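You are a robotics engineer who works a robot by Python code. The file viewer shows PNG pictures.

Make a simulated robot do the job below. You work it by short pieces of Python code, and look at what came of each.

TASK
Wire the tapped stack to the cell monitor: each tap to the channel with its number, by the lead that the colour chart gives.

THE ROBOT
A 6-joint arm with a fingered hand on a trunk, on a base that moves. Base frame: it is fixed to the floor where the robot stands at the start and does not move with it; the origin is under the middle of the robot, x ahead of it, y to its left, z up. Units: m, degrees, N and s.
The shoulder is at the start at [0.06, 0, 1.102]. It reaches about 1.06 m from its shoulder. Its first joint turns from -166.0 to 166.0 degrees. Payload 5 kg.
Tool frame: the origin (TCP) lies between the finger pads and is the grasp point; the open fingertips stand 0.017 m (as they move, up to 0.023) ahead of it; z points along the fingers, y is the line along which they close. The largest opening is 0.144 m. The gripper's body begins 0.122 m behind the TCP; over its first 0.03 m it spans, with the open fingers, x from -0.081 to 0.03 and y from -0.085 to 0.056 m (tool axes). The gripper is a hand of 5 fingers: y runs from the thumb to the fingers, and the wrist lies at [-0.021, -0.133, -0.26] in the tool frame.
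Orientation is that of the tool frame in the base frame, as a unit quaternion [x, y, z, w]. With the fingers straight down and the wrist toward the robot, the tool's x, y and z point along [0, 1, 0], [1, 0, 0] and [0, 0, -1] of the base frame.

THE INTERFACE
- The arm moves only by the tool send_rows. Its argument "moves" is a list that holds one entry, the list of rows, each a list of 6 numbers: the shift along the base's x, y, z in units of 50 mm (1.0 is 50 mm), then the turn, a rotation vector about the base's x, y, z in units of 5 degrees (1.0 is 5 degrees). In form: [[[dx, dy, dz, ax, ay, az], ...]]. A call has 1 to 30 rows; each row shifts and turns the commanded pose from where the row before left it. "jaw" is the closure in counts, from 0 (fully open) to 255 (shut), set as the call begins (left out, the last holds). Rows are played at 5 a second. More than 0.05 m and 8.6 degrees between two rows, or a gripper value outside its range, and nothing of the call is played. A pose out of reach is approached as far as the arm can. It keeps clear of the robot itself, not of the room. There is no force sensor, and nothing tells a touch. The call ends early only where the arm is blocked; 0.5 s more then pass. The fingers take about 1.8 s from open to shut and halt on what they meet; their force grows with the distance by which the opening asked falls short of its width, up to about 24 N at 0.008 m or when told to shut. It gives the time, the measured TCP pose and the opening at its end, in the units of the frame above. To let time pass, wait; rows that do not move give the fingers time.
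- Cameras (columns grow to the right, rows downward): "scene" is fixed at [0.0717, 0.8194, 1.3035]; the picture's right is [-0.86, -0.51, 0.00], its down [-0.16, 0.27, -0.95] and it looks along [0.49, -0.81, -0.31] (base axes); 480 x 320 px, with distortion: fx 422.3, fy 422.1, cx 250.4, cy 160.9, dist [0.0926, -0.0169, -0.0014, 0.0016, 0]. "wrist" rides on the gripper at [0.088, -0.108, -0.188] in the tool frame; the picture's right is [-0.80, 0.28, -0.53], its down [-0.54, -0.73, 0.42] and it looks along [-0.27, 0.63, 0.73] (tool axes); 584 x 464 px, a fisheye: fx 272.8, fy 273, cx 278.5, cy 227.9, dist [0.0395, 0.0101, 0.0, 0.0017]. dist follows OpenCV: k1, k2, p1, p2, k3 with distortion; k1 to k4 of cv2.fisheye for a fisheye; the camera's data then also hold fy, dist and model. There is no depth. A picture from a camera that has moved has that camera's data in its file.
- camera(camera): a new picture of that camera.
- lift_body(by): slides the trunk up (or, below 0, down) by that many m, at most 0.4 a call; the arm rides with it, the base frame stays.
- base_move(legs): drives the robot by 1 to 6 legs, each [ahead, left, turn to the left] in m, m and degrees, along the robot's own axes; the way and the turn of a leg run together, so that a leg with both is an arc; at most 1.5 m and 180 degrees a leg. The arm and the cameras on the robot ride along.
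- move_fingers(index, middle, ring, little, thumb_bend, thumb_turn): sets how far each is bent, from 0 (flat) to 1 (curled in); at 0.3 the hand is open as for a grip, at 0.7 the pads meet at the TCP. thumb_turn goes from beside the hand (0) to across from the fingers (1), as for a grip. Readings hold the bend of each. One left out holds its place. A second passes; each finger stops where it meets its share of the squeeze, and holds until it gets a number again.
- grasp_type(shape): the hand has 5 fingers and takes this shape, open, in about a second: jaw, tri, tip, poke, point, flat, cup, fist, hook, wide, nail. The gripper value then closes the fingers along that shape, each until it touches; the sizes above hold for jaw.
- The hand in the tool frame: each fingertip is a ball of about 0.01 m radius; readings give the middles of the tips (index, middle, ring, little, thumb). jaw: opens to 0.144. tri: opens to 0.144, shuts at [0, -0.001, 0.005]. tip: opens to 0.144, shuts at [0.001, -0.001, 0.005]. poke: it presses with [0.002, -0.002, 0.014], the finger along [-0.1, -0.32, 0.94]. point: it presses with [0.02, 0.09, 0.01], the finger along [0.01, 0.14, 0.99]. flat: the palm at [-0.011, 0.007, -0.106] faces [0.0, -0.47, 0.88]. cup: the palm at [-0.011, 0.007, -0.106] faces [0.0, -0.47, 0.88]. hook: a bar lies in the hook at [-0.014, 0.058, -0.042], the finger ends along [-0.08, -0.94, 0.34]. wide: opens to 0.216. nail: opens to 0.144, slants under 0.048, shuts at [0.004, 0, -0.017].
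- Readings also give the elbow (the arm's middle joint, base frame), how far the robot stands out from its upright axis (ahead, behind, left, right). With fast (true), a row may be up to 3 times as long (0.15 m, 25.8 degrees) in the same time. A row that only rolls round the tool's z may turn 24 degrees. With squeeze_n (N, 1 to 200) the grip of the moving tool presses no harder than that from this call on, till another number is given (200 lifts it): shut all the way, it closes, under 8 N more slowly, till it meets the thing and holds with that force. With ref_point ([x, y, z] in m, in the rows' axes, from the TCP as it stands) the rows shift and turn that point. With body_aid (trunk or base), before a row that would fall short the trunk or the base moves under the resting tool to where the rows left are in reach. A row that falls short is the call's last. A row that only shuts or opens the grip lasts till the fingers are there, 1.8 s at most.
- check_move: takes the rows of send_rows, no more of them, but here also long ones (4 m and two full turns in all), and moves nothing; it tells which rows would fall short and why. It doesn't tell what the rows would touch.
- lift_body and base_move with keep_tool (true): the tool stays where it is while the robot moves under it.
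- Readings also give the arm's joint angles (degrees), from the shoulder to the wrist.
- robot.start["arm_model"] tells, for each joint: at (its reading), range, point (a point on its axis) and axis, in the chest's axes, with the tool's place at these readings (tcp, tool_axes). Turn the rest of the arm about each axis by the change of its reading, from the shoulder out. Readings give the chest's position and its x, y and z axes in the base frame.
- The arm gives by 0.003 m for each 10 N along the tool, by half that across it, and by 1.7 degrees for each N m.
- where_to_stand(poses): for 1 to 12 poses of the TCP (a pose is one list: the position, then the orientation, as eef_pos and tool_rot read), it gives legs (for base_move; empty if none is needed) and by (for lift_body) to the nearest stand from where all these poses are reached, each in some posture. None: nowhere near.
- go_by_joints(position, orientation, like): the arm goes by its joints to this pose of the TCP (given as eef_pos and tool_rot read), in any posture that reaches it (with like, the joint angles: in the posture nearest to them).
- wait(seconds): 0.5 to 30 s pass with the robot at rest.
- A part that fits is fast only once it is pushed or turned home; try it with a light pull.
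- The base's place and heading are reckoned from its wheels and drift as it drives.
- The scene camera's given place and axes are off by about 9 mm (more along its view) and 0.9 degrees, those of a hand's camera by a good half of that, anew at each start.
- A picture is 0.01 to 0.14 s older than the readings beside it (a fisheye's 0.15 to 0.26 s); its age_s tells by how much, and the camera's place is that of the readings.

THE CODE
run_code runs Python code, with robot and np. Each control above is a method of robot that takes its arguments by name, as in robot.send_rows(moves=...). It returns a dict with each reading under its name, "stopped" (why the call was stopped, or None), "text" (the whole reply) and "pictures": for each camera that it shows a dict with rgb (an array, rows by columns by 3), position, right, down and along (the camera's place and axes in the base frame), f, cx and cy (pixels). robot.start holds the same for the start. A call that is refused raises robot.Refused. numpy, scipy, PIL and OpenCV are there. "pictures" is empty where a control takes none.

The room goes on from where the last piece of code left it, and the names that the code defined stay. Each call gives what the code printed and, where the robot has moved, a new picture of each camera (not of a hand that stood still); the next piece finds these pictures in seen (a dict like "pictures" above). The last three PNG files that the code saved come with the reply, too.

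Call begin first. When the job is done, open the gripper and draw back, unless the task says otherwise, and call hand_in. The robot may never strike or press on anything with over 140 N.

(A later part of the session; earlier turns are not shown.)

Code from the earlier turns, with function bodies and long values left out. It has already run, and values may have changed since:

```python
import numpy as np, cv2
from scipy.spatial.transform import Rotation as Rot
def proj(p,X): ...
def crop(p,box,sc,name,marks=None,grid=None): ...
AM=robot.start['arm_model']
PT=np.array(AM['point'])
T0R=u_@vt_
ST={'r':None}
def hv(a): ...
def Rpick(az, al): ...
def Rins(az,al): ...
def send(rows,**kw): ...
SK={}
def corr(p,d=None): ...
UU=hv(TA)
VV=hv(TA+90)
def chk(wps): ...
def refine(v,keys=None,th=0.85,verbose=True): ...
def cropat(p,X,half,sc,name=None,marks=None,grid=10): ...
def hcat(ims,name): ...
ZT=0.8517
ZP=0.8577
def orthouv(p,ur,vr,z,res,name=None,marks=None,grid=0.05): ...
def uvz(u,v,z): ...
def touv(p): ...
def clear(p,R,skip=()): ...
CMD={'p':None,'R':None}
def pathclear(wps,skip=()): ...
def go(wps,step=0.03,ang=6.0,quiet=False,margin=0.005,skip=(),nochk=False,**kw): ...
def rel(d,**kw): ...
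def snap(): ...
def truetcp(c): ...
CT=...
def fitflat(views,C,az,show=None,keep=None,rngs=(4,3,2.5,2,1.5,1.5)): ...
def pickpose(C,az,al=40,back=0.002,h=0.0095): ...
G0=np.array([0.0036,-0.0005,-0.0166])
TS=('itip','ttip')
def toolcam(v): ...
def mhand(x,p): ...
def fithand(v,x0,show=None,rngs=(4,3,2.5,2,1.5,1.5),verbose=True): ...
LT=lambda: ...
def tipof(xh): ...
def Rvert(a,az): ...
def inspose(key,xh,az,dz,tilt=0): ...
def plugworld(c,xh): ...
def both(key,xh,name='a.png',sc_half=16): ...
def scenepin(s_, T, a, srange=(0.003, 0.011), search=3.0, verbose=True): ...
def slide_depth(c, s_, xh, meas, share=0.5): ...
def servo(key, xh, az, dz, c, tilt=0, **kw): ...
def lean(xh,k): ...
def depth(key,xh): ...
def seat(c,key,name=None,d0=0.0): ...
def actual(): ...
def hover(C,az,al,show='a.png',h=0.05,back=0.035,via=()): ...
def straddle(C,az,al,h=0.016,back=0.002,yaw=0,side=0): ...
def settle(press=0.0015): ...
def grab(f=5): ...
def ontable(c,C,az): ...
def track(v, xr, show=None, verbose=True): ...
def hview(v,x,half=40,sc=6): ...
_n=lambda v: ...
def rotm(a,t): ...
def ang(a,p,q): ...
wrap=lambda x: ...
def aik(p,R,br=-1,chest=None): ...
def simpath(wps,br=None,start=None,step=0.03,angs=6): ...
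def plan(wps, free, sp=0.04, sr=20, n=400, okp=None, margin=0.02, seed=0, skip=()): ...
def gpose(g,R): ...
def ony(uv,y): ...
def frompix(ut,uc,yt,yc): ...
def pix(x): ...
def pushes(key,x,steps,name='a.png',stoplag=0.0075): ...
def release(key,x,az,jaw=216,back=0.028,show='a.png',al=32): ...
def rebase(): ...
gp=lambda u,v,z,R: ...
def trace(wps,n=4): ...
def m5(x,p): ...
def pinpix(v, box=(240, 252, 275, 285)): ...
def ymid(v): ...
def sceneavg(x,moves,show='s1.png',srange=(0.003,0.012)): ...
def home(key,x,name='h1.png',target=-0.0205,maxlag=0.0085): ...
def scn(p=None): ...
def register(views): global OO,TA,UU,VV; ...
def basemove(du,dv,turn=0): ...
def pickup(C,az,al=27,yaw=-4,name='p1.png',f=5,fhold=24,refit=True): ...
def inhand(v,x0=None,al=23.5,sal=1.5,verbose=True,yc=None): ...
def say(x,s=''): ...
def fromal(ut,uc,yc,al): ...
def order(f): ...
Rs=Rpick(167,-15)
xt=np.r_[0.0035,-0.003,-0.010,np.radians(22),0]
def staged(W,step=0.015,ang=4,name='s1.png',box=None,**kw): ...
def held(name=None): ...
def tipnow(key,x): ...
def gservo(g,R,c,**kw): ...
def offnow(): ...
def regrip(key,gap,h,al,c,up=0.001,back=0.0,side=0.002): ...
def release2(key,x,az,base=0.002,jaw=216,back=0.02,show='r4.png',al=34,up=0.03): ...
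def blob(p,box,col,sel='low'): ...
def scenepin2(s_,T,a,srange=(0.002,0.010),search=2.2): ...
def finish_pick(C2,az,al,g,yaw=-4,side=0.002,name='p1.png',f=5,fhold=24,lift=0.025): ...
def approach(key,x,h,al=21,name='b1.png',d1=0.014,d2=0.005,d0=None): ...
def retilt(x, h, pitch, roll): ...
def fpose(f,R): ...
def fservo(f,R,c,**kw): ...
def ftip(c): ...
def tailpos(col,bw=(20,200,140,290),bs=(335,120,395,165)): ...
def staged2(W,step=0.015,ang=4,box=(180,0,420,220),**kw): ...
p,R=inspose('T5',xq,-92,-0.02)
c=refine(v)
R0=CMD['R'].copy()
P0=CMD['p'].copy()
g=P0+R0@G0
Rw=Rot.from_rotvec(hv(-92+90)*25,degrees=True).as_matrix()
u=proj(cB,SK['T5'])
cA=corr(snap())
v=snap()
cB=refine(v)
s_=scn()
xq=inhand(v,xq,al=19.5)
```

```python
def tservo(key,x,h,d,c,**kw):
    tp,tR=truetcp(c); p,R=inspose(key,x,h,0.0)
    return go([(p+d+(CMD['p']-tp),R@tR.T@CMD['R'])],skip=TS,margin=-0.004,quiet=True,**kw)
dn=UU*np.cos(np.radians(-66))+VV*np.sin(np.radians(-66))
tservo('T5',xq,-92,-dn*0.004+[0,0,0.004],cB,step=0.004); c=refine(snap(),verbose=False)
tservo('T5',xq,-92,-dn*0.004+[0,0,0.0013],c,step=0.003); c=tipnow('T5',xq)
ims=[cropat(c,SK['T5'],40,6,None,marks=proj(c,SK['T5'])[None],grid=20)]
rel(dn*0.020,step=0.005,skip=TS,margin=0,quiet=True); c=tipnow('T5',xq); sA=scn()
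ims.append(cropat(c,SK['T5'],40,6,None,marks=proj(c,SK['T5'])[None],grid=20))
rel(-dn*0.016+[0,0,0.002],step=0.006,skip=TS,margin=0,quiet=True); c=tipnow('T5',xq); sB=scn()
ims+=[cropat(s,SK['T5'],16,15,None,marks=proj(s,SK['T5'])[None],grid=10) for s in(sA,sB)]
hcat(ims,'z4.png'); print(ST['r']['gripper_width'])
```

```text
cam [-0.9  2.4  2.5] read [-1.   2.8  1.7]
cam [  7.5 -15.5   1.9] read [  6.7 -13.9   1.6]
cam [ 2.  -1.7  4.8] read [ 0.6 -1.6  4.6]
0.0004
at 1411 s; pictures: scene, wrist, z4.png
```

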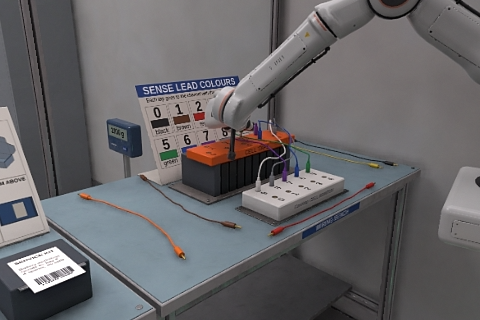

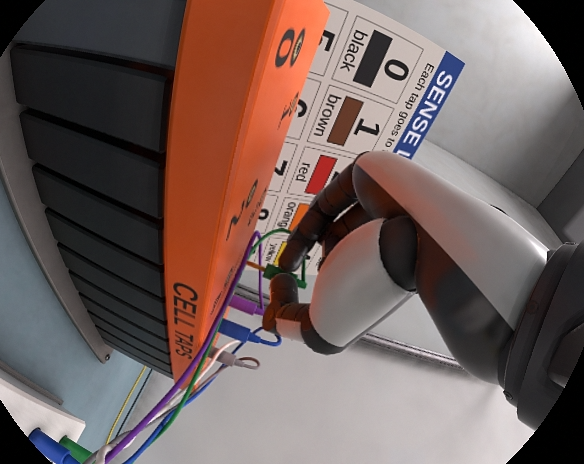

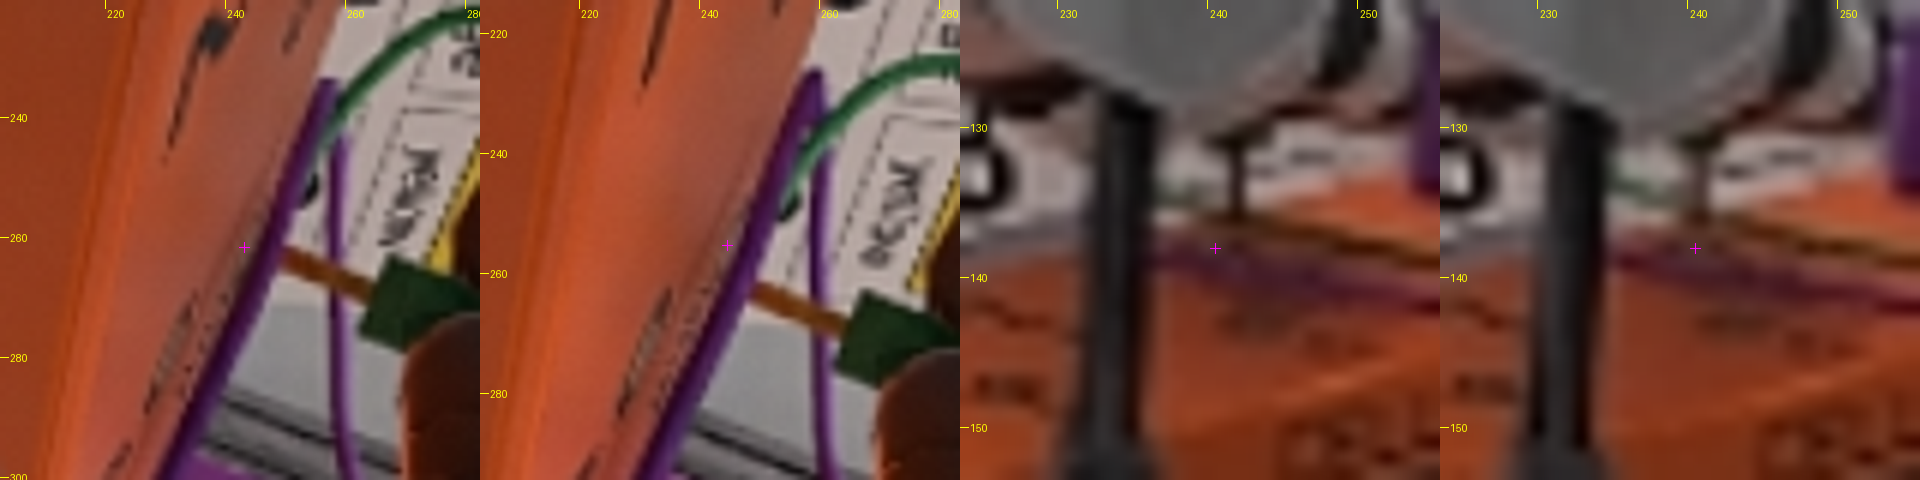

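```python
def setdepth(x,ztip,share=0.8):
    C,a,_=mhand(x,0); o=CT['p']; T=C+a*LT(); wT=_n(T-o); k=(ztip-T[2])/wT[2]
    T2=T+wT*k; C1=C+_n(C-o)*k*share; a2=_n(T2-C1); x2=np.r_[T2-a2*LT(),np.arctan2(a2[2],a2[0]),np.arcsin(a2[1])]; say(x2); return x2
v=snap(); xq=inhand(v,xq,al=19.5); print(v['tips'][0],v['tips'][4])
xq=setdepth(xq,0.0033); c=refine(v)
servo('T5',xq,-92,0.003,c,step=0.004,skip=TS,margin=-0.004); c=tipnow('T5',xq)
z=pushes('T5',xq,[.003,.002,.002],'q7.png',stoplag=0.007)
```

```text
plug C [ 4.7 -2.6 -5.6] alpha 19.4 yaw -0.2 tip [33.8 -2.7  4.7] r -8.6 px [[246.0, 262.1], [279.6, 275.3]] res 0.16 w 0.0004
[0.0057, 0.0103, -0.0153] [0.0046, -0.0154, -0.0166]
plug C [ 5.  -3.2 -6.7] alpha 18.9 yaw -0.5 tip [34.2 -3.5  3.3] r -10.1 px [[246.0, 262.1], [279.8, 275.3]] 
no sockets
t 1411.9 uvz [ 0.779  -0.0908  1.0123] err [-0.7  4.7  1.8] deg 0.6 q [ -16.3   49.5   83.7  108.4  -76.7 -105.1] w 0.0004 clr (0.0252, 'cover', 'tip_j')
cam [-1.8  1.7  1.2] read [-2.6  1.5  1.1]
cmd [-0.4 -2.7 -3.9] read [-2.7  2.  -1.3] cam [-1.7  1.4 -1.1] 0.0004
cmd [-0.4 -2.7 -5.9] read [-1.6  2.7 -4.5] cam [-2.2  1.2 -4.3] 0.0004
cmd [-0.4 -2.7 -7.9] read [-1.7  2.  -4.3] cam [-3.6  1.6 -3.5] 0.0004
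at 1416 s; pictures: scene, wrist, q7.png
```

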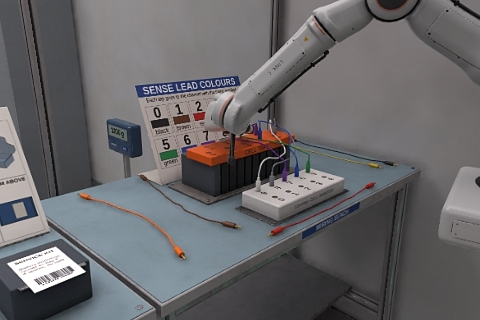

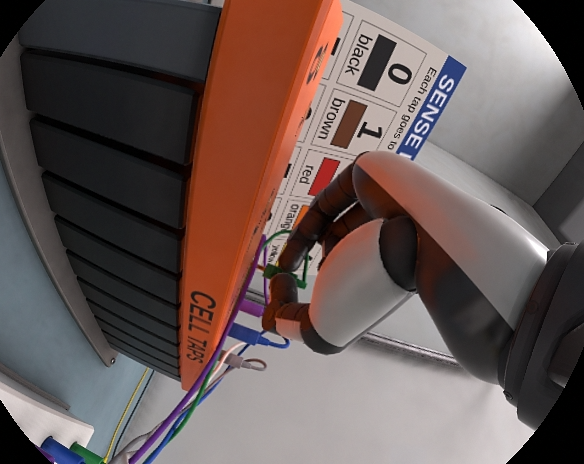

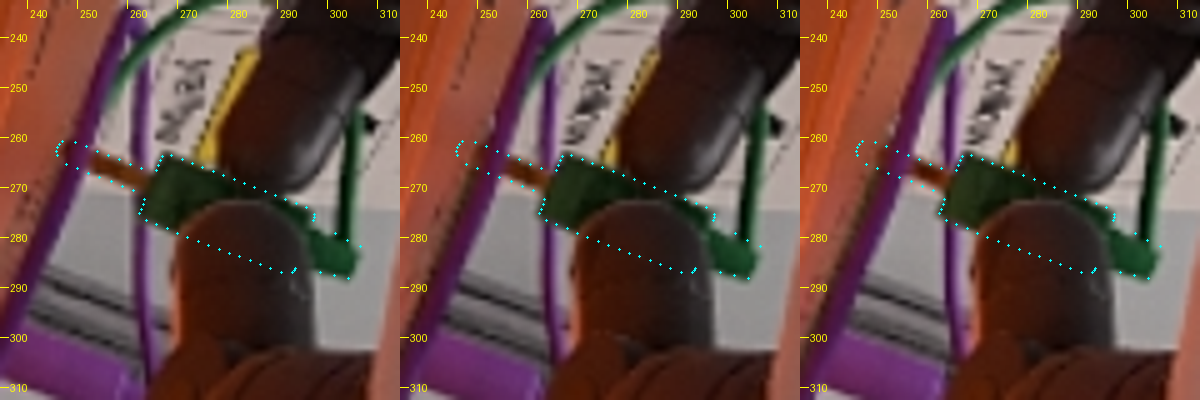

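```python
z=pushes('T5',xq,[.002,.002,.002],'q8.png',stoplag=0.0075)
```

```text
cmd [-0.4 -2.7 -9.9] read [-1.3  3.4 -6.1] cam [-0.7  1.8 -5.2] 0.0001
cmd [ -0.4  -2.7 -11.9] read [-1.7  4.2 -7.4] cam [-1.1  2.5 -6.9] 0.0001
cmd [ -0.4  -2.7 -13.9] read [-0.7  3.6 -9.6] cam [-0.8  2.2 -9.3] 0.0001
at 1420 s; pictures: scene, wrist, q8.png
```

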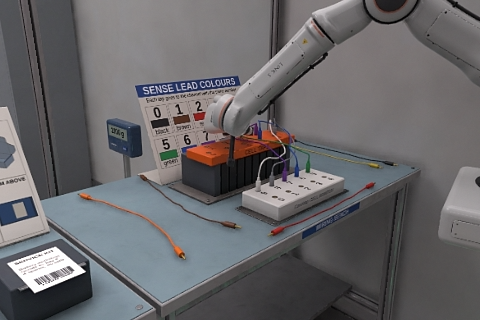

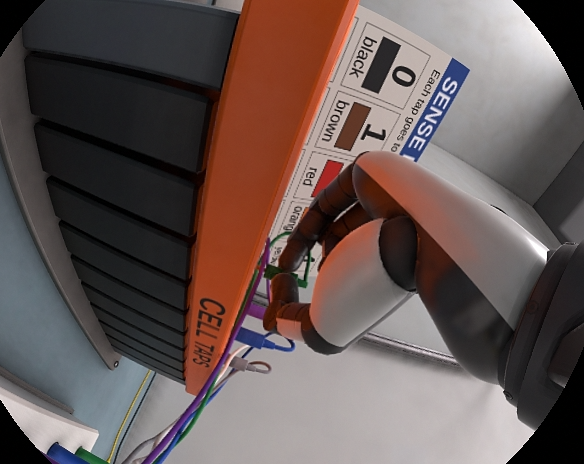

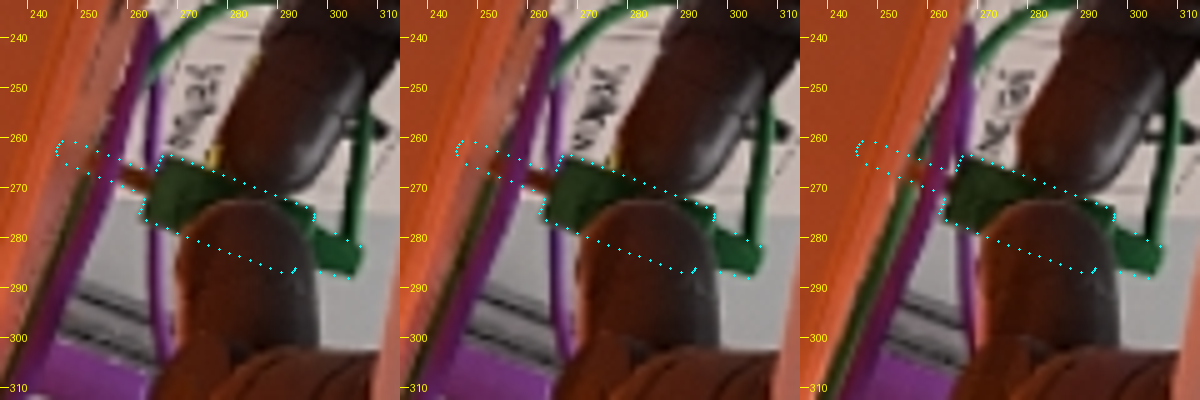

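```python
z=pushes('T5',xq,[.002,.002,.002],'q9.png',stoplag=0.0075)
```

```text
cmd [ -0.4  -2.7 -15.9] read [ -0.4   1.9 -11.7] cam [ -0.5   2.  -11.1] 0.0001
cmd [ -0.4  -2.7 -17.9] read [ -0.2   2.  -12.2] cam [  0.7   2.  -12.6] 0.0001
cmd [ -0.4  -2.7 -19.9] read [ -1.1   2.9 -13.8] cam [ -0.7   0.8 -13.3] 0.0001
at 1424 s; pictures: scene, wrist, q9.png
```

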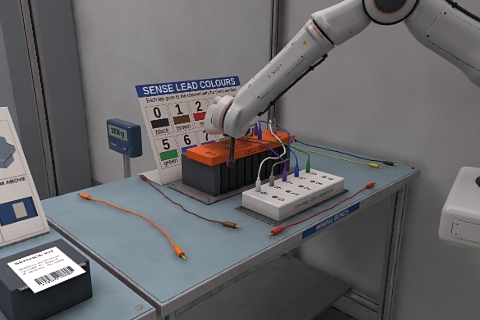

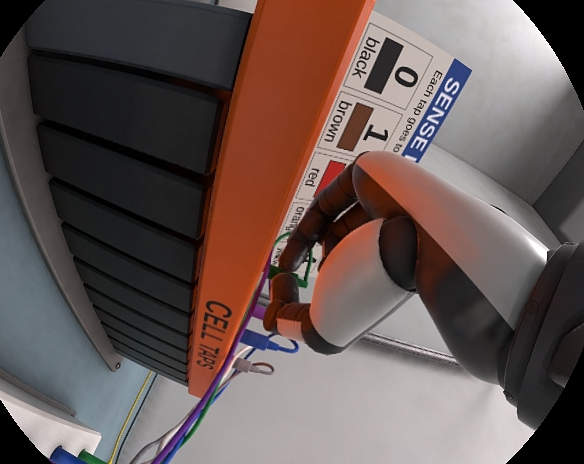

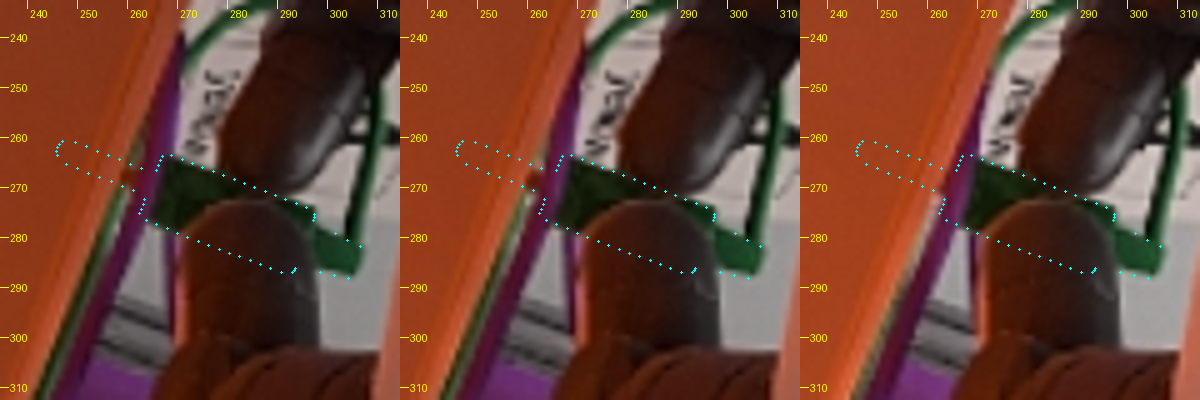

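```python
z=pushes('T5',xq,[.002,.002,.002,.002],'q10.png',stoplag=0.0095)
```

```text
cmd [ -0.4  -2.7 -21.9] read [ -0.7   2.6 -15. ] cam [ -0.3   2.  -13.5] 0.0001
cmd [ -0.4  -2.7 -23.9] read [ -1.7   2.5 -16.3] cam [ -1.8   0.2 -18.3] 0.0001
cmd [ -0.4  -2.7 -25.9] read [ -1.3   1.9 -18. ] cam [ -1.6   1.2 -17.7] 0.0001
cmd [ -0.4  -2.7 -27.9] read [ -1.1   1.9 -18.2] cam [ -1.2   0.9 -18.3] 0.0001
at 1429 s; pictures: scene, wrist, q10.png
```

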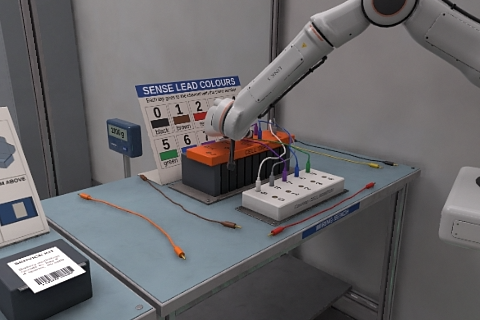

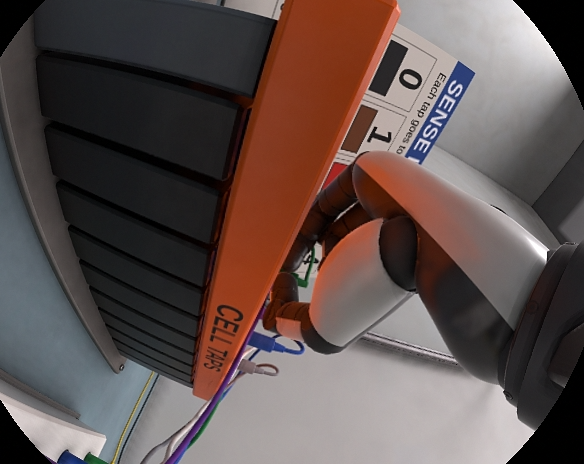

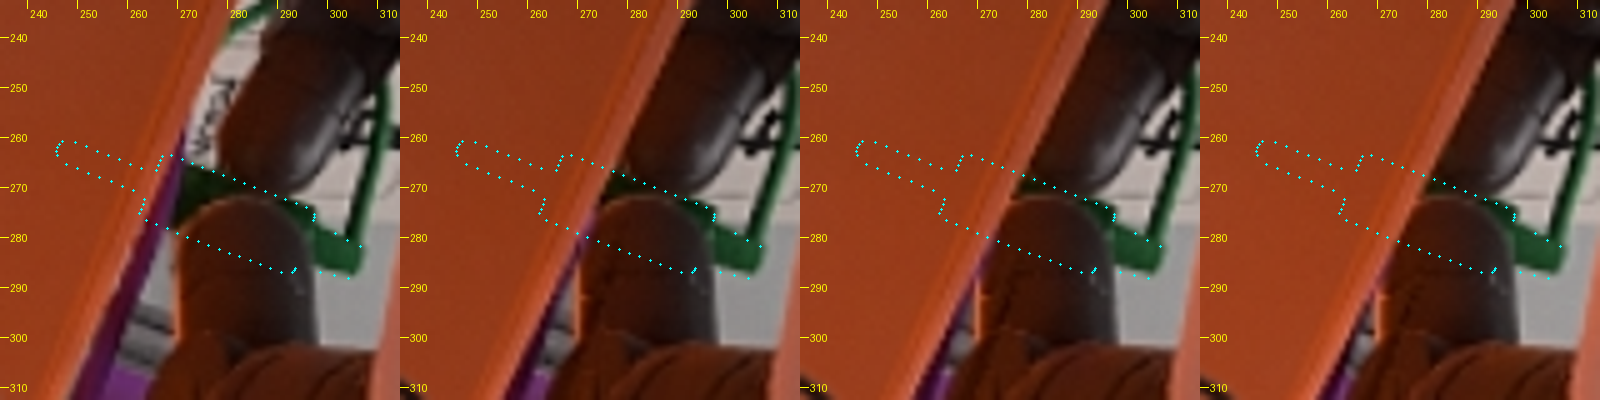

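```python
c=release2('T5',xq,-92,base=0.003,show='r8.png',al=32)
```

```text
cmd [ -0.4  -2.7 -27.9] read [ -1.1   1.9 -18.3] cam [ -1.2   1.  -18.3] 0.0001
t 1435.5 uvz [ 0.7748 -0.0668  1.0346] err [-0.2  3.1  2.3] deg 0.7 q [ -15.8   42.3   84.   117.   -66.4 -113.7] w 0.0232 clr (0.0317, 'cover', 'tip_j')
refine 5 rms 0.05 [-0.6 -0.  -1.3] [-0.01  0.16  0.13]
T5 gap mm -0.3 res 0.21
at 1436 s; pictures: scene, wrist, r8.png
```

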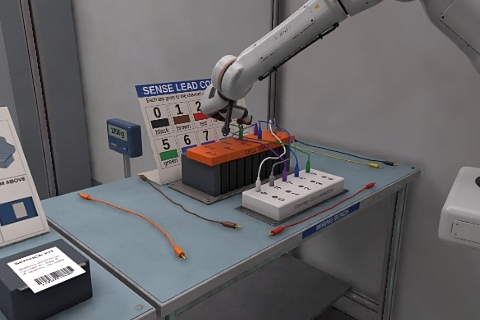

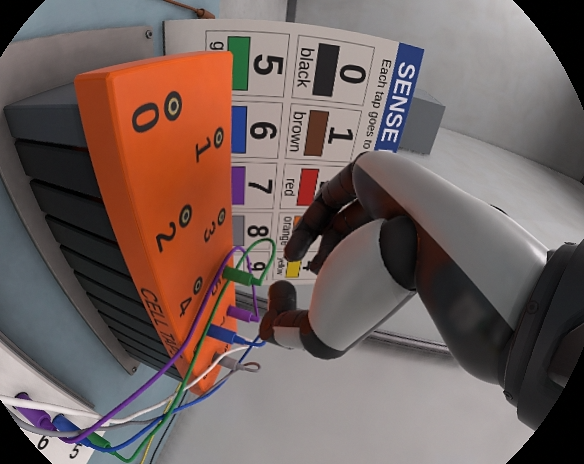

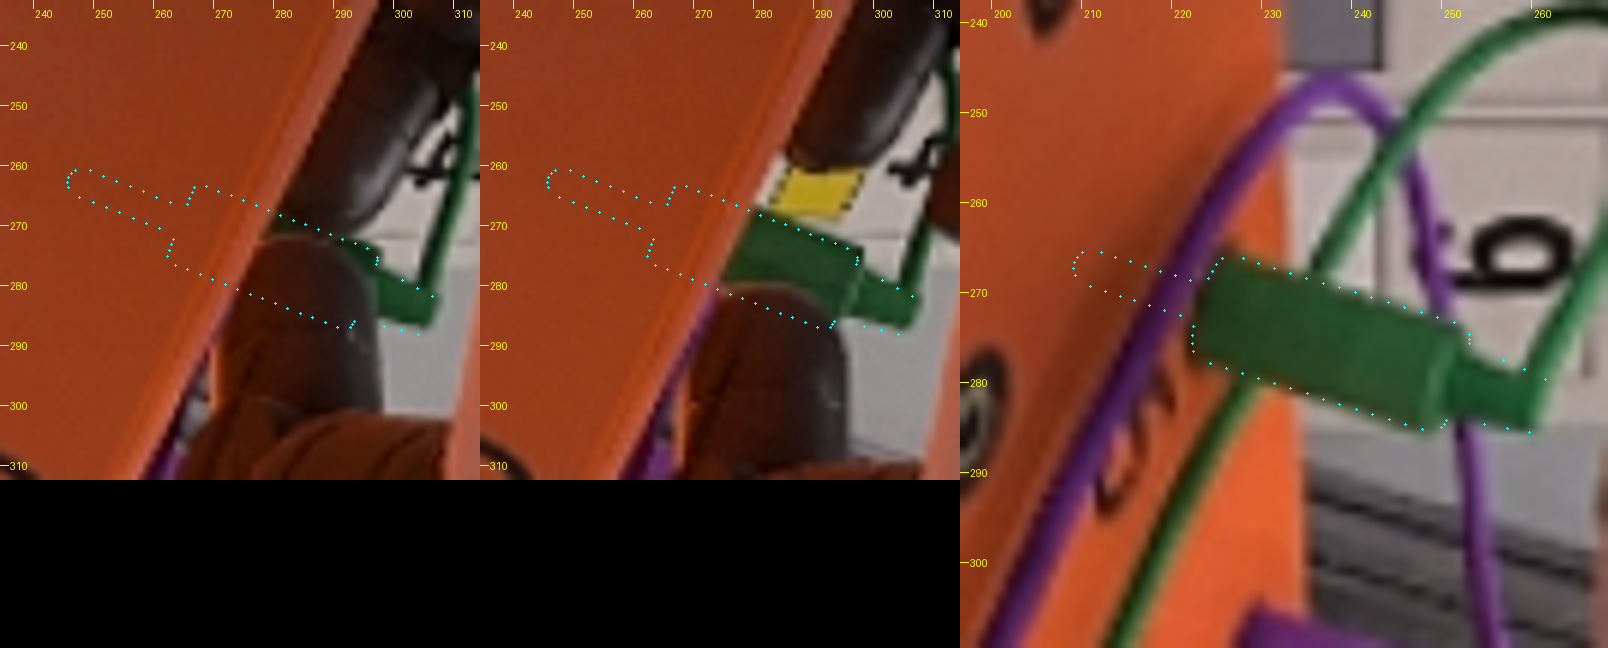

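```python
rel([0,0,0.06]-hv(-90)*0.02,step=0.015,skip=TS,quiet=True)
go([gpose(uvz(0.72,-0.02,1.14),Rins(-55,22)),gpose(uvz(0.68,-0.03,1.15),Rins(-10,28)),gpose(uvz(0.69,-0.04,1.16),Rs)],step=0.025,ang=6)
v1=snap(); c1=refine(v1)
orthouv(c1,(0.5,0.87),(-0.30,0.10),0.978,0.0005,'o2.png',grid=0.05)
Rq2=Rpick(77,-6)
for vv in(-0.51,-0.39):
    p,R=gpose(uvz(0.536,vv,ZT+0.0115),Rq2); print(np.round(aik(p,R)),clear(p,R,TS)[:3])
send([[0]*6]*2,jaw=255,squeeze_n=5)
go([gpose(uvz(0.56,-0.30,1.10),Rins(-25,88)),gpose(uvz(0.53,-0.42,0.99),Rins(-80,88)),gpose(uvz(0.535,-0.50,0.92),Rq2)],step=0.025,ang=6)
v=snap(); c=refine(v)
orthouv(c,(0.44,0.70),(-0.59,-0.30),ZP,0.0004,'o5.png',grid=0.02)
```

```text
t 1443.5 uvz [ 0.6973 -0.0346  1.1462] err [0.7 4.9 1.3] deg 0.6 q [  11.    25.2   79.6 -117.5  -77.6   93.9] w 0.0232 clr (0.1148, 'cover', 'itip')
refine 10 rms 0.05 [-0.2 -0.3 -0.4] [-0.07 -0.02 -0.05]
[ 56.  34. 115. -81. -24.  53.] [(0.0077, 'table', 'idip'), (0.0342, 'wall', 'lmcp'), (0.2262, 'monitor', 'cam')]
[ 44.  27. 129. -47. -20.  28.] [(0.0077, 'table', 'idip'), (0.1285, 'plate', 'ipip'), (0.1383, 'mflange', 'ipip')]
t 1452.2 uvz [ 0.5338 -0.4991  0.9043] err [-0.3  6.4  0.4] deg 0.5 q [ 54.8  25.  118.3 -97.2 -23.7  71.5] w 0.0 clr (0.0442, 'wall', 'lmcp')
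no sockets
at 1453 s; pictures: scene, wrist, o2.png, o5.png
```

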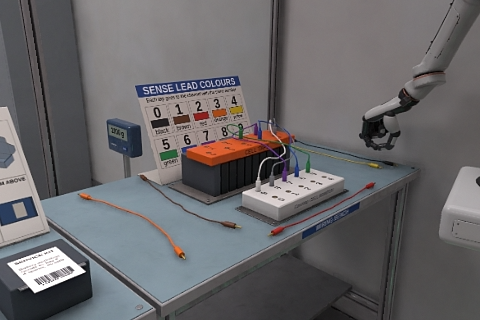

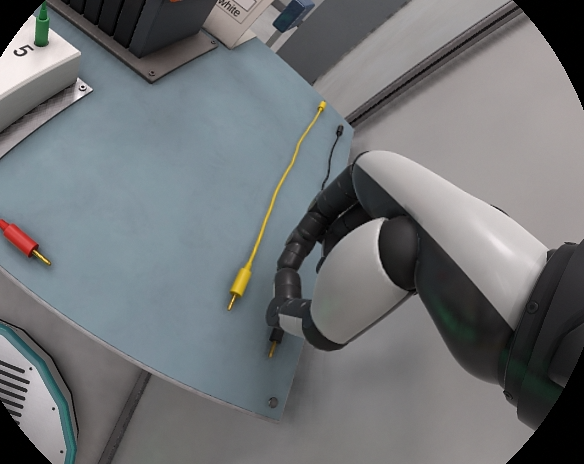

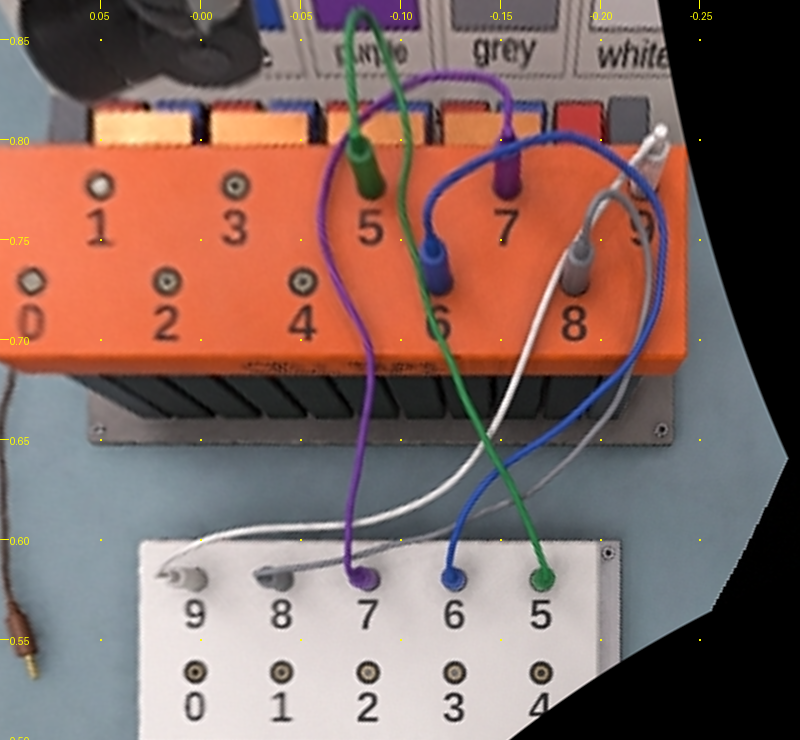

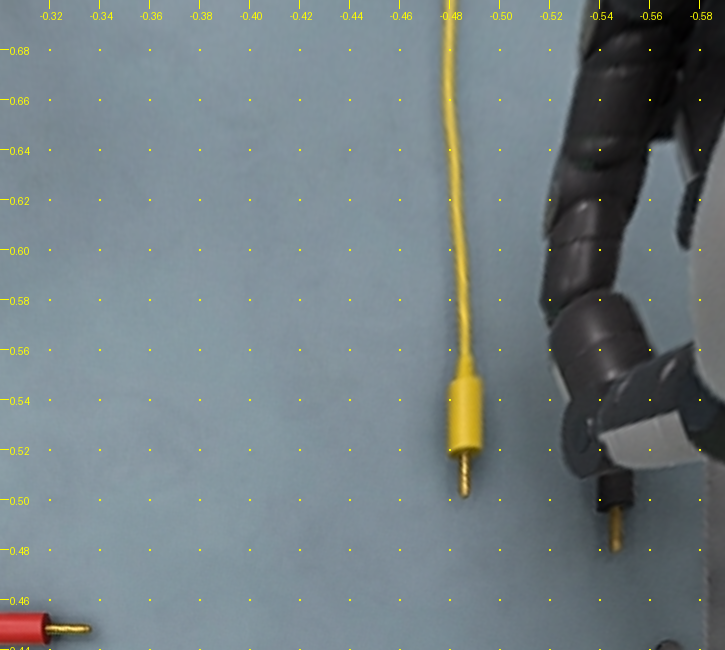

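```python
gservo(uvz(0.540,-0.509,ZT+0.022),Rq2,c,step=0.012,skip=TS,margin=0.002); c=corr(snap())
gservo(uvz(0.540,-0.509,ZT+0.0115),Rq2,c,step=0.005,skip=TS,margin=0.002); c=corr(snap())
tp,tR=truetcp(c); print(touv(tp+tR@G0)-[0,0,ZT])
ims=[crop(c,(190,200,340,350),3,None)]
for du in (0.004,0.009,0.012):
    rel(VV*0.045+UU*du,step=0.006,skip=TS,margin=0.002,quiet=True); c=corr(snap()); ims.append(crop(c,(190,200,340,350),3,None))
    tp,tR=truetcp(c); print(touv(tp+tR@G0)-[0,0,ZT])
hcat(ims,'z5.png')
```

```text
t 1454.2 uvz [ 0.5396 -0.5147  0.8567] err [0.1 4.2 0. ] deg 0.9 q [ 55.6  32.4 115.5 -84.5 -23.6  57.1] w 0.0 clr (0.0176, 'table', 'idip')
t 1456.0 uvz [ 0.538  -0.5146  0.8471] err [-0.3  4.9  2.4] deg 0.8 q [ 55.7  33.7 115.6 -80.4 -23.3  53.1] w 0.0 clr (0.0057, 'table', 'idip')
[ 0.5385 -0.5093  0.0106]
[ 0.5431 -0.464   0.012 ]
[ 0.5513 -0.4183  0.011 ]
[ 0.564  -0.3749  0.0119]
at 1464 s; pictures: scene, wrist, z5.png
```

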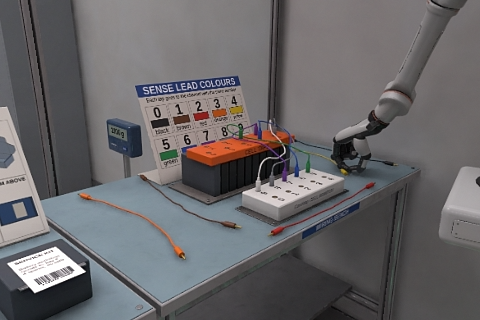

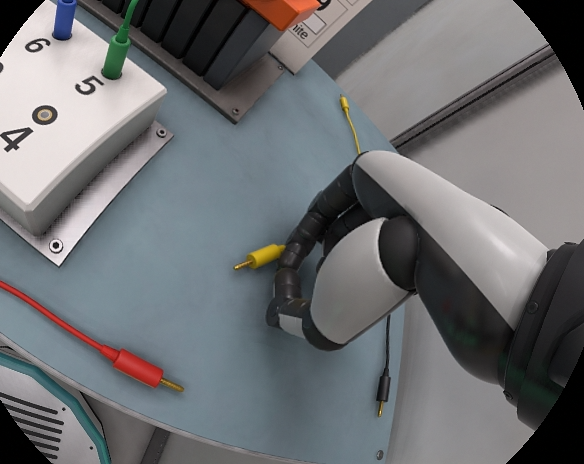

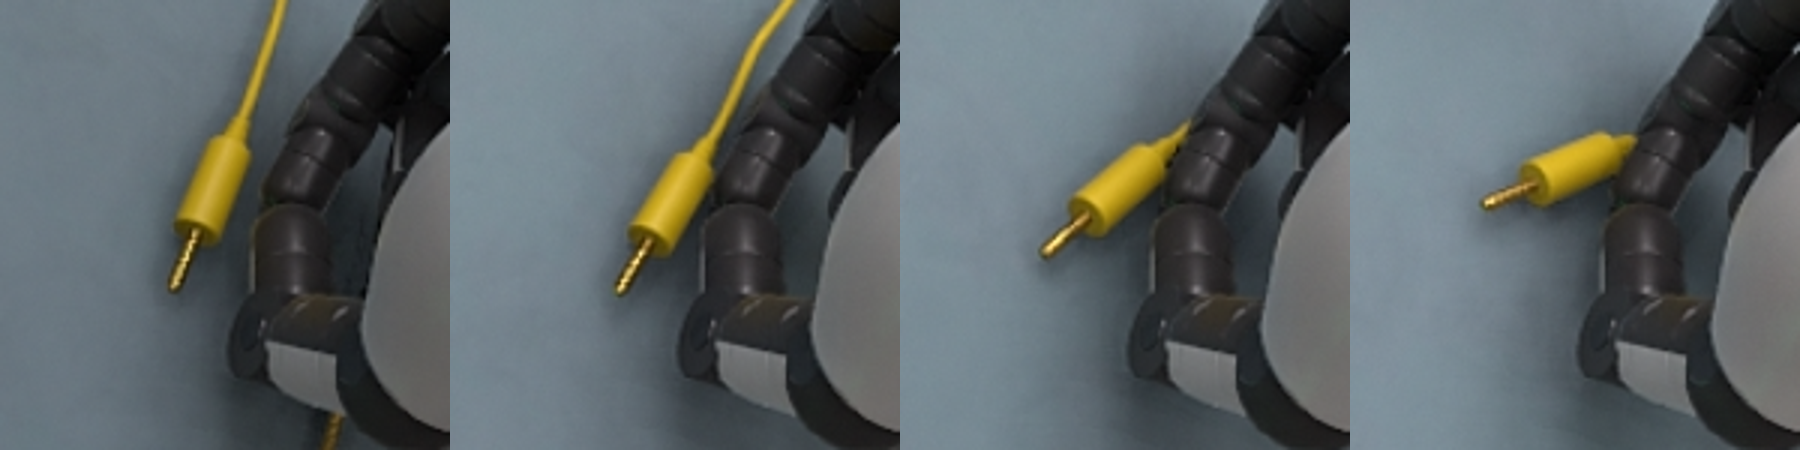

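```python
rel(-VV*0.006+[0,0,0.012],step=0.005,skip=TS,margin=0.002,quiet=True); rel(-VV*0.03+[0,0,0.05],step=0.015,skip=TS,quiet=True)
v=snap(); c=refine(v)
orthouv(c,(0.44,0.80),(-0.55,-0.26),ZP,0.0005,'o6.png',grid=0.02)
Cy,azy=fitflat([c],uvz(0.562,-0.349,ZP),127,'f2.png')
for al_ in(27,22):
  for yw in(-4,0,4):
    p,R=pickpose(Cy,azy+yw,al_); print(al_,yw,np.round(aik(p,R)),clear(p,R,TS)[:3])
```

```text
refine 1 rms 0.01 [-0.2 -0.4 -0.6] [ 0.07 -0.13  0.05]
flat fit uv [ 0.5614 -0.3493  0.8577] az 120.7 med res 0.28
27 -4 [  49.   52.   87. -110.  -78.  105.] [(0.0043, 'table', 'rpip'), (0.0276, 'wall', 'wrist'), (0.0726, 'plate', 'ipip')]
27 0 [  48.   54.   84. -112.  -81.  106.] [(0.0043, 'table', 'rpip'), (0.027, 'wall', 'wrist'), (0.0722, 'plate', 'ipip')]
27 4 [  47.   55.   82. -113.  -84.  106.] [(0.0043, 'table', 'rpip'), (0.0273, 'wall', 'wrist'), (0.0719, 'mflange', 'ipip')]
22 -4 [  48.   49.   92. -111.  -72.   99.] [(0.0059, 'table', 'idip'), (0.0418, 'wall', 'wrist'), (0.0731, 'plate', 'ipip')]
22 0 [  48.   50.   89. -113.  -75.   99.] [(0.0059, 'table', 'idip'), (0.0403, 'wall', 'wrist'), (0.073, 'plate', 'ipip')]
22 4 [  47.   52.   87. -114.  -78.  100.] [(0.0059, 'table', 'idip'), (0.0397, 'wall', 'wrist'), (0.0706, 'mflange', 'ipip')]
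at 1467 s; pictures: scene, wrist, o6.png, f2.png
```

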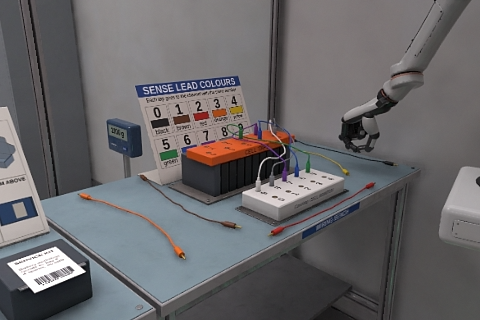

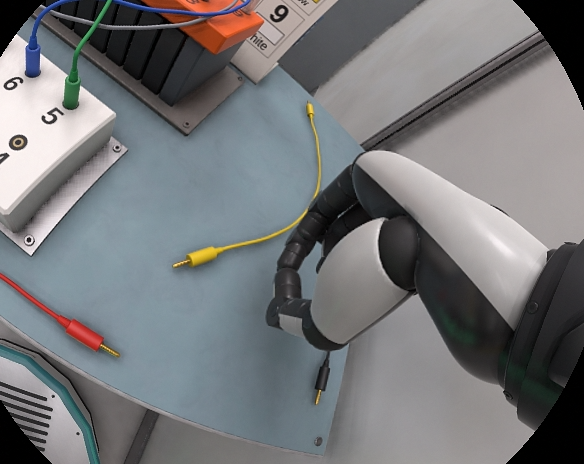

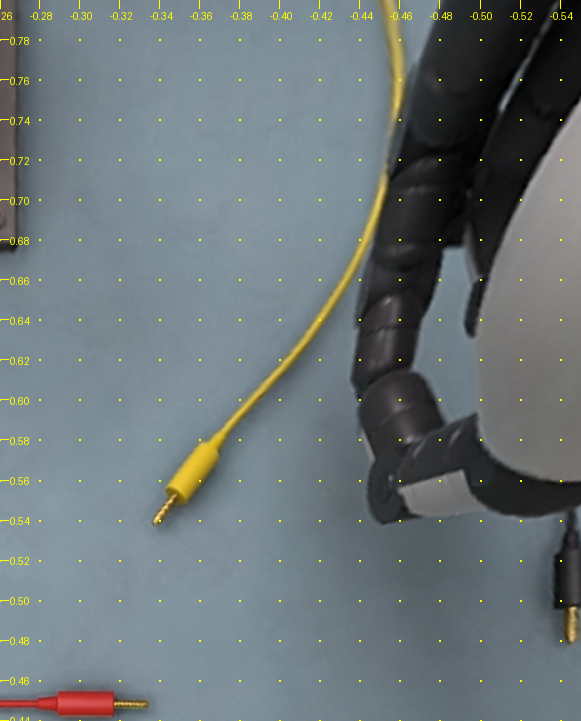

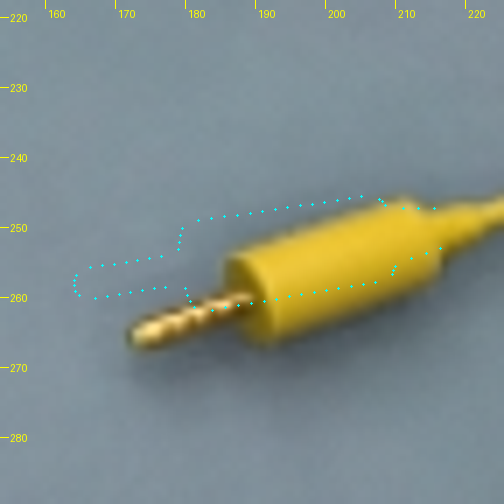

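```python
Cy,azy=fitflat([c],uvz(0.564,-0.357,ZP),129)
p,R=pickpose(Cy,azy-4,24); print(clear(p,R,TS)[:3])
send([[0]*6]*2,jaw=215)
Cy,azy,c=hover(Cy,azy-4,24,show='f3.png',h=0.04,back=0.003,via=[gpose(uvz(0.56,-0.37,0.95),Rpick(100,8))])
xy=pickup(Cy,azy,24,name='p7.png')
```

```text
flat fit uv [ 0.563  -0.3558  0.8577] az 129.3 med res 0.18
[(0.0058, 'table', 'idip'), (0.0281, 'wall', 'wrist'), (0.075, 'plate', 'ipip')]
t 1470.8 uvz [ 0.563  -0.3515  0.8895] err [-0.3  5.1  2.4] deg 0.6 q [  47.    48.8   84.3 -113.4  -84.9  106.9] w 0.0228 clr (0.0262, 'wall', 'wrist')
refine 5 rms 0.03 [-0.3 -0.8  0. ] [ 0.01 -0.03 -0.  ]
flat fit uv [ 0.563  -0.3553  0.8577] az 129.1 med res 0.13
straddle: G-plug along,side,height mm [-1.1  1.7 16.3]
flat fit uv [ 0.5631 -0.3554  0.8577] az 129.8 med res 0.26
G height 16.3 -> 9.1
closed 0.0069 [0.0048, 0.0119, -0.0164] [0.0037, -0.017, -0.0181]
t 1480.1 uvz [ 0.5628 -0.3521  0.8685] err [0.6 5.1 3.1] deg 0.8 q [  47.3   50.9   84.3 -113.5  -82.9  104.9] w 0.0044 clr (0.0141, 'table', 'tip_j')
plug C [  3.3  -2.6 -12.3] alpha 23.3 yaw -4.4 tip [31.6 -5.  -0.1] r -12.1 px [[249.7, 263.8], [285.2, 273.9]] res 0.19 w 0.0044
at 1481 s; pictures: scene, wrist, f3.png, p7.png
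```

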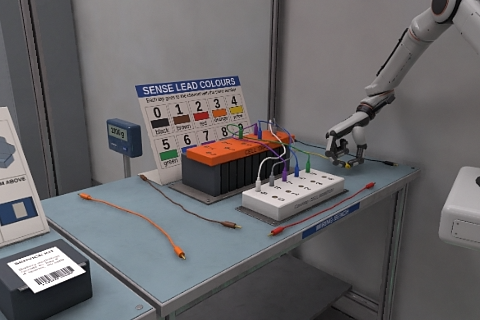

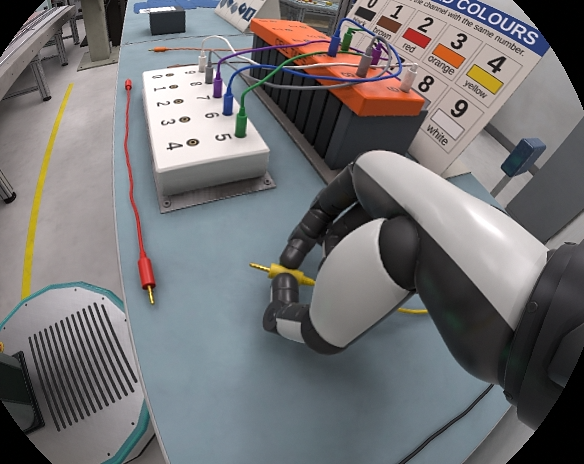

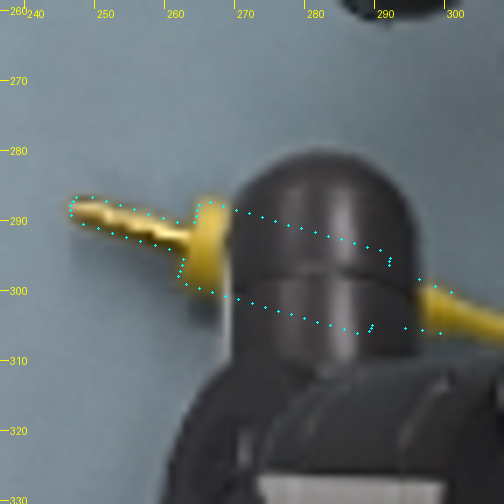

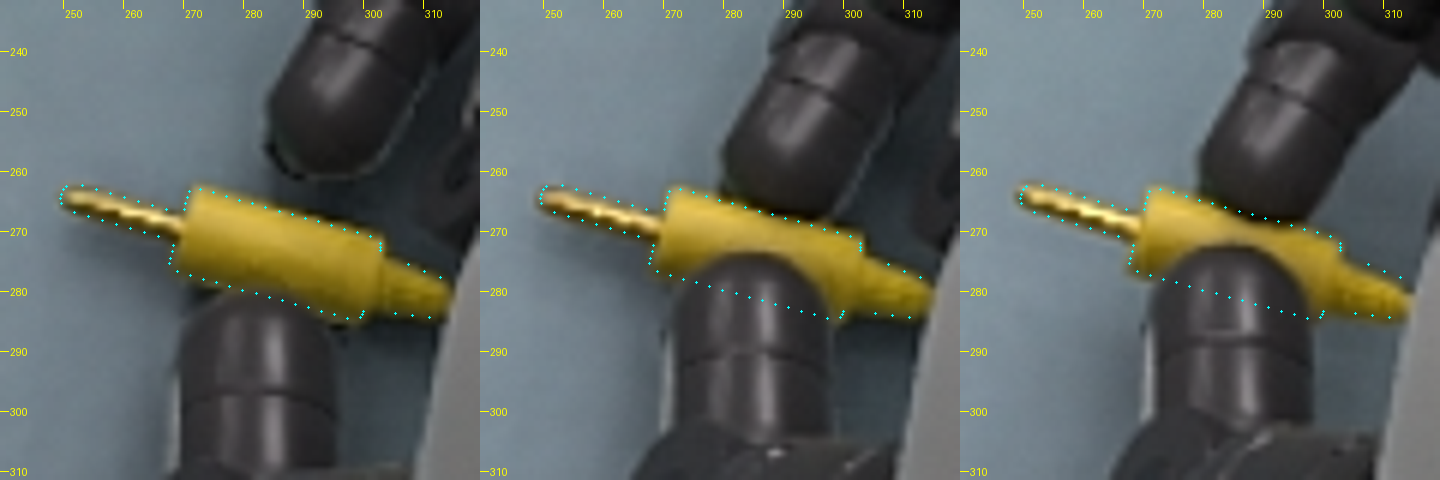

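```python
for h in(-10,0,6,12):
    for dz in(0.05,-0.02):
        p,R=inspose('M4',xt,h,dz); print(h,dz,np.round(aik(p,R)),clear(p,R,TS)[:3])
W=[gpose(uvz(0.57,-0.35,0.98),Rins(-42,100)),gpose(uvz(0.61,-0.35,1.12),Rins(-30,70)),gpose(uvz(0.63,-0.355,1.26),Rins(-24,48)),gpose(uvz(0.55,-0.36,1.30),Rins(-22,42)),gpose(uvz(0.478,-0.36,1.30),Rins(-22,42))]
t=chk(W); print(t,pathclear(W,TS))
if t.startswith('every'):
    staged(W,step=0.012,name=None)
    robot.wait(seconds=5); v=snap(); xy=inhand(v,xy,al=21); P=tailpos([170,140,25],bs=(335,125,395,158))
```

```text
-10 0.05 [ 41.  20. 147. -51. -82. -41.] [(0.0737, 'monitor', 'idip'), (0.1137, 'mflange', 'idip'), (0.118, 'table', 'idip')]
-10 -0.02 [ 41.  36. 143. -45. -86. -50.] [(0.0037, 'monitor', 'idip'), (0.0437, 'mflange', 'idip'), (0.048, 'table', 'idip')]
0 0.05 [ 44.  23. 141. -64. -85. -35.] [(0.0737, 'monitor', 'idip'), (0.1137, 'mflange', 'idip'), (0.1163, 'table', 'cam')]
0 -0.02 [ 44.  37. 137. -60. -86. -45.] [(0.0037, 'monitor', 'idip'), (0.0437, 'mflange', 'idip'), (0.048, 'table', 'idip')]
6 0.05 [ 45.  25. 136. -70. -88. -32.] [(0.0737, 'monitor', 'idip'), (0.1073, 'table', 'cam'), (0.1137, 'mflange', 'idip')]
6 -0.02 [ 45.  38. 133. -68. -87. -42.] [(0.0037, 'monitor', 'idip'), (0.0437, 'mflange', 'idip'), (0.048, 'table', 'idip')]
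12 0.05 [ 45.  28. 132. -75. -91. -29.] [(0.0737, 'monitor', 'idip'), (0.0997, 'table', 'cam'), (0.1137, 'mflange', 'idip')]
12 -0.02 [ 45.  40. 128. -74. -89. -38.] [(0.0037, 'monitor', 'idip'), (0.0377, 'table', 'cam'), (0.0437, 'mflange', 'idip')]
every row is in reach (0.0335, 'wall', 'wrist')
t 1482.8 uvz [ 0.5688 -0.3444  0.9644] err [-0.7  5.8  1.4] deg 0.4 q [  44.1   35.8   90.9 -117.1  -83.4   95.6] w 0.0044 clr (0.0335, 'wall', 'wrist')
t 1485.9 uvz [ 0.6176 -0.3469  1.1086] err [0.  5.4 3. ] deg 0.6 q [  43.1   16.6   98.  -113.3  -76.3   71.1] w 0.0044 clr (0.0727, 'wall', 'wrist')
t 1489.1 uvz [ 0.6425 -0.3499  1.2534] err [0.6 7.3 3.3] deg 0.7 q [  45.9    5.7   97.3 -102.6  -78.8   56.8] w 0.0044 clr (0.1063, 'wall', 'wrist')
t 1492.5 uvz [ 0.5638 -0.3563  1.2938] err [0.4 5.5 2.2] deg 0.5 q [ 54.4  -6.  107.  -95.2 -88.   50.8] w 0.0046 clr (0.0991, 'wall', 'wrist')
t 1496.1 uvz [ 0.491  -0.3577  1.2943] err [-0.7  4.3  2.7] deg 0.5 q [ 62.1 -14.3 114.7 -92.2 -96.9  50.9] w 0.0043 clr (0.0991, 'wall', 'wrist')
plug C [ 2.8 -1.8 -9.3] alpha 20.8 yaw 1.8 tip [31.7 -0.8  1.7] r -10.6 px [[250.4, 260.4], [284.0, 274.3]] res 0.32 w 0.0037
tail [ 0.526 -0.362  0.948] (np.float64(76.9), np.float64(241.4)) (np.float64(359.0), np.float64(146.5))
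at 1506 s; pictures: scene, wrist
```

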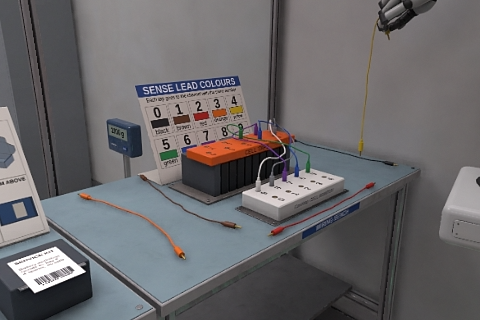

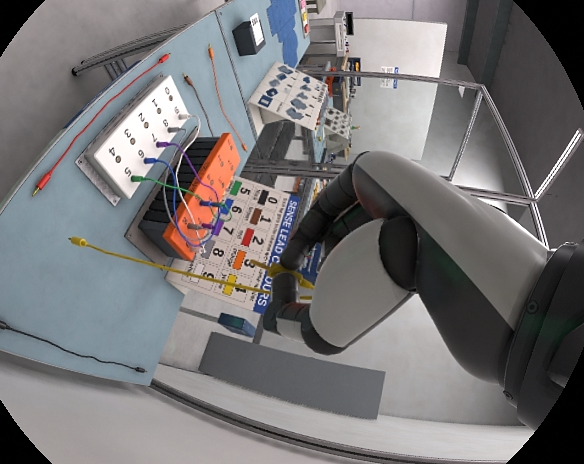

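```python
W2=[gpose(uvz(0.475,-0.365,1.228),Rins(-22,42)),gpose(uvz(0.545,-0.36,1.16),Rins(-20,36)),gpose(uvz(0.56,-0.33,1.11),Rins(-14,30)),gpose(uvz(0.535,-0.24,1.05),Rins(2,24)),gpose(uvz(0.52,-0.185,0.99),Rins(8,22))]
t=chk(W2); print(t,pathclear(W2,TS))
if t.startswith('every'):
    staged(W2,step=0.01,ang=3,name=None)
    v=snap(); xy=inhand(v,xy,al=20.5)
    xy,c,s_,meas=approach('M4',xy,8,al=20.5,name='b6.png',d0=0.03)
```

```text
every row is in reach (0.0845, 'monitor', 'idip')
t 1510.4 uvz [ 0.488  -0.3602  1.2211] err [-0.1  6.7  1.5] deg 0.5 q [ 62.8 -11.9 123.  -93.  -90.5  38.5] w 0.0037 clr (0.0941, 'wall', 'wrist')
t 1514.1 uvz [ 0.5601 -0.3564  1.1552] err [0.8 4.9 2. ] deg 0.4 q [ 56.6  -0.3 124.1 -87.1 -78.7  18.5] w 0.004 clr (0.0943, 'wall', 'wrist')
t 1515.7 uvz [ 0.5774 -0.324   1.1068] err [2.5 5.3 2. ] deg 0.4 q [ 54.4   7.  127.3 -79.3 -80.2   1.4] w 0.004 clr (0.0984, 'wall', 'wrist')
t 1518.7 uvz [ 0.55   -0.2297  1.0493] err [0.3 5.5 2.8] deg 0.2 q [ 50.   15.3 132.4 -75.6 -89.1 -15.4] w 0.004 clr (0.1106, 'wall', 'wrist')
t 1521.2 uvz [ 0.5367 -0.173   0.9887] err [2.5 5.  1.6] deg 0.7 q [ 45.1  24.1 135.  -72.5 -88.5 -29.3] w 0.004 clr (0.0845, 'monitor', 'idip')
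plug C [ 2.6 -1.8 -9.2] alpha 16.4 yaw 1.4 tip [32.3 -1.  -0.4] r -12.8 px [[250.8, 259.5], [284.0, 274.5]] res 0.12 w 0.004
t 1525.8 uvz [ 0.5352 -0.1706  0.9315] err [2.3 5.1 1.6] deg 0.7 q [ 45.   34.1 133.  -71.2 -86.8 -41.8] w 0.0043 clr (0.0242, 'monitor', 'idip')
plug C [  4.8  -4.1 -13.1] alpha 20.3 yaw 2.7 tip [33.8 -2.7 -2.4] r -15.1 px [[249.7, 259.4], [283.8, 274.2]] res 0.22 w 0.0043
no sockets
tip-socket uvz mm [-2.23 -5.1   5.6 ] tilt uv deg [ 0.7 -0.7] w 0.0043
camera uvz [ 0.384 -0.361  0.922]
scene pin offset px -0.60 (contrast 54.6)
at 1527 s; pictures: scene, wrist, b6.png
```

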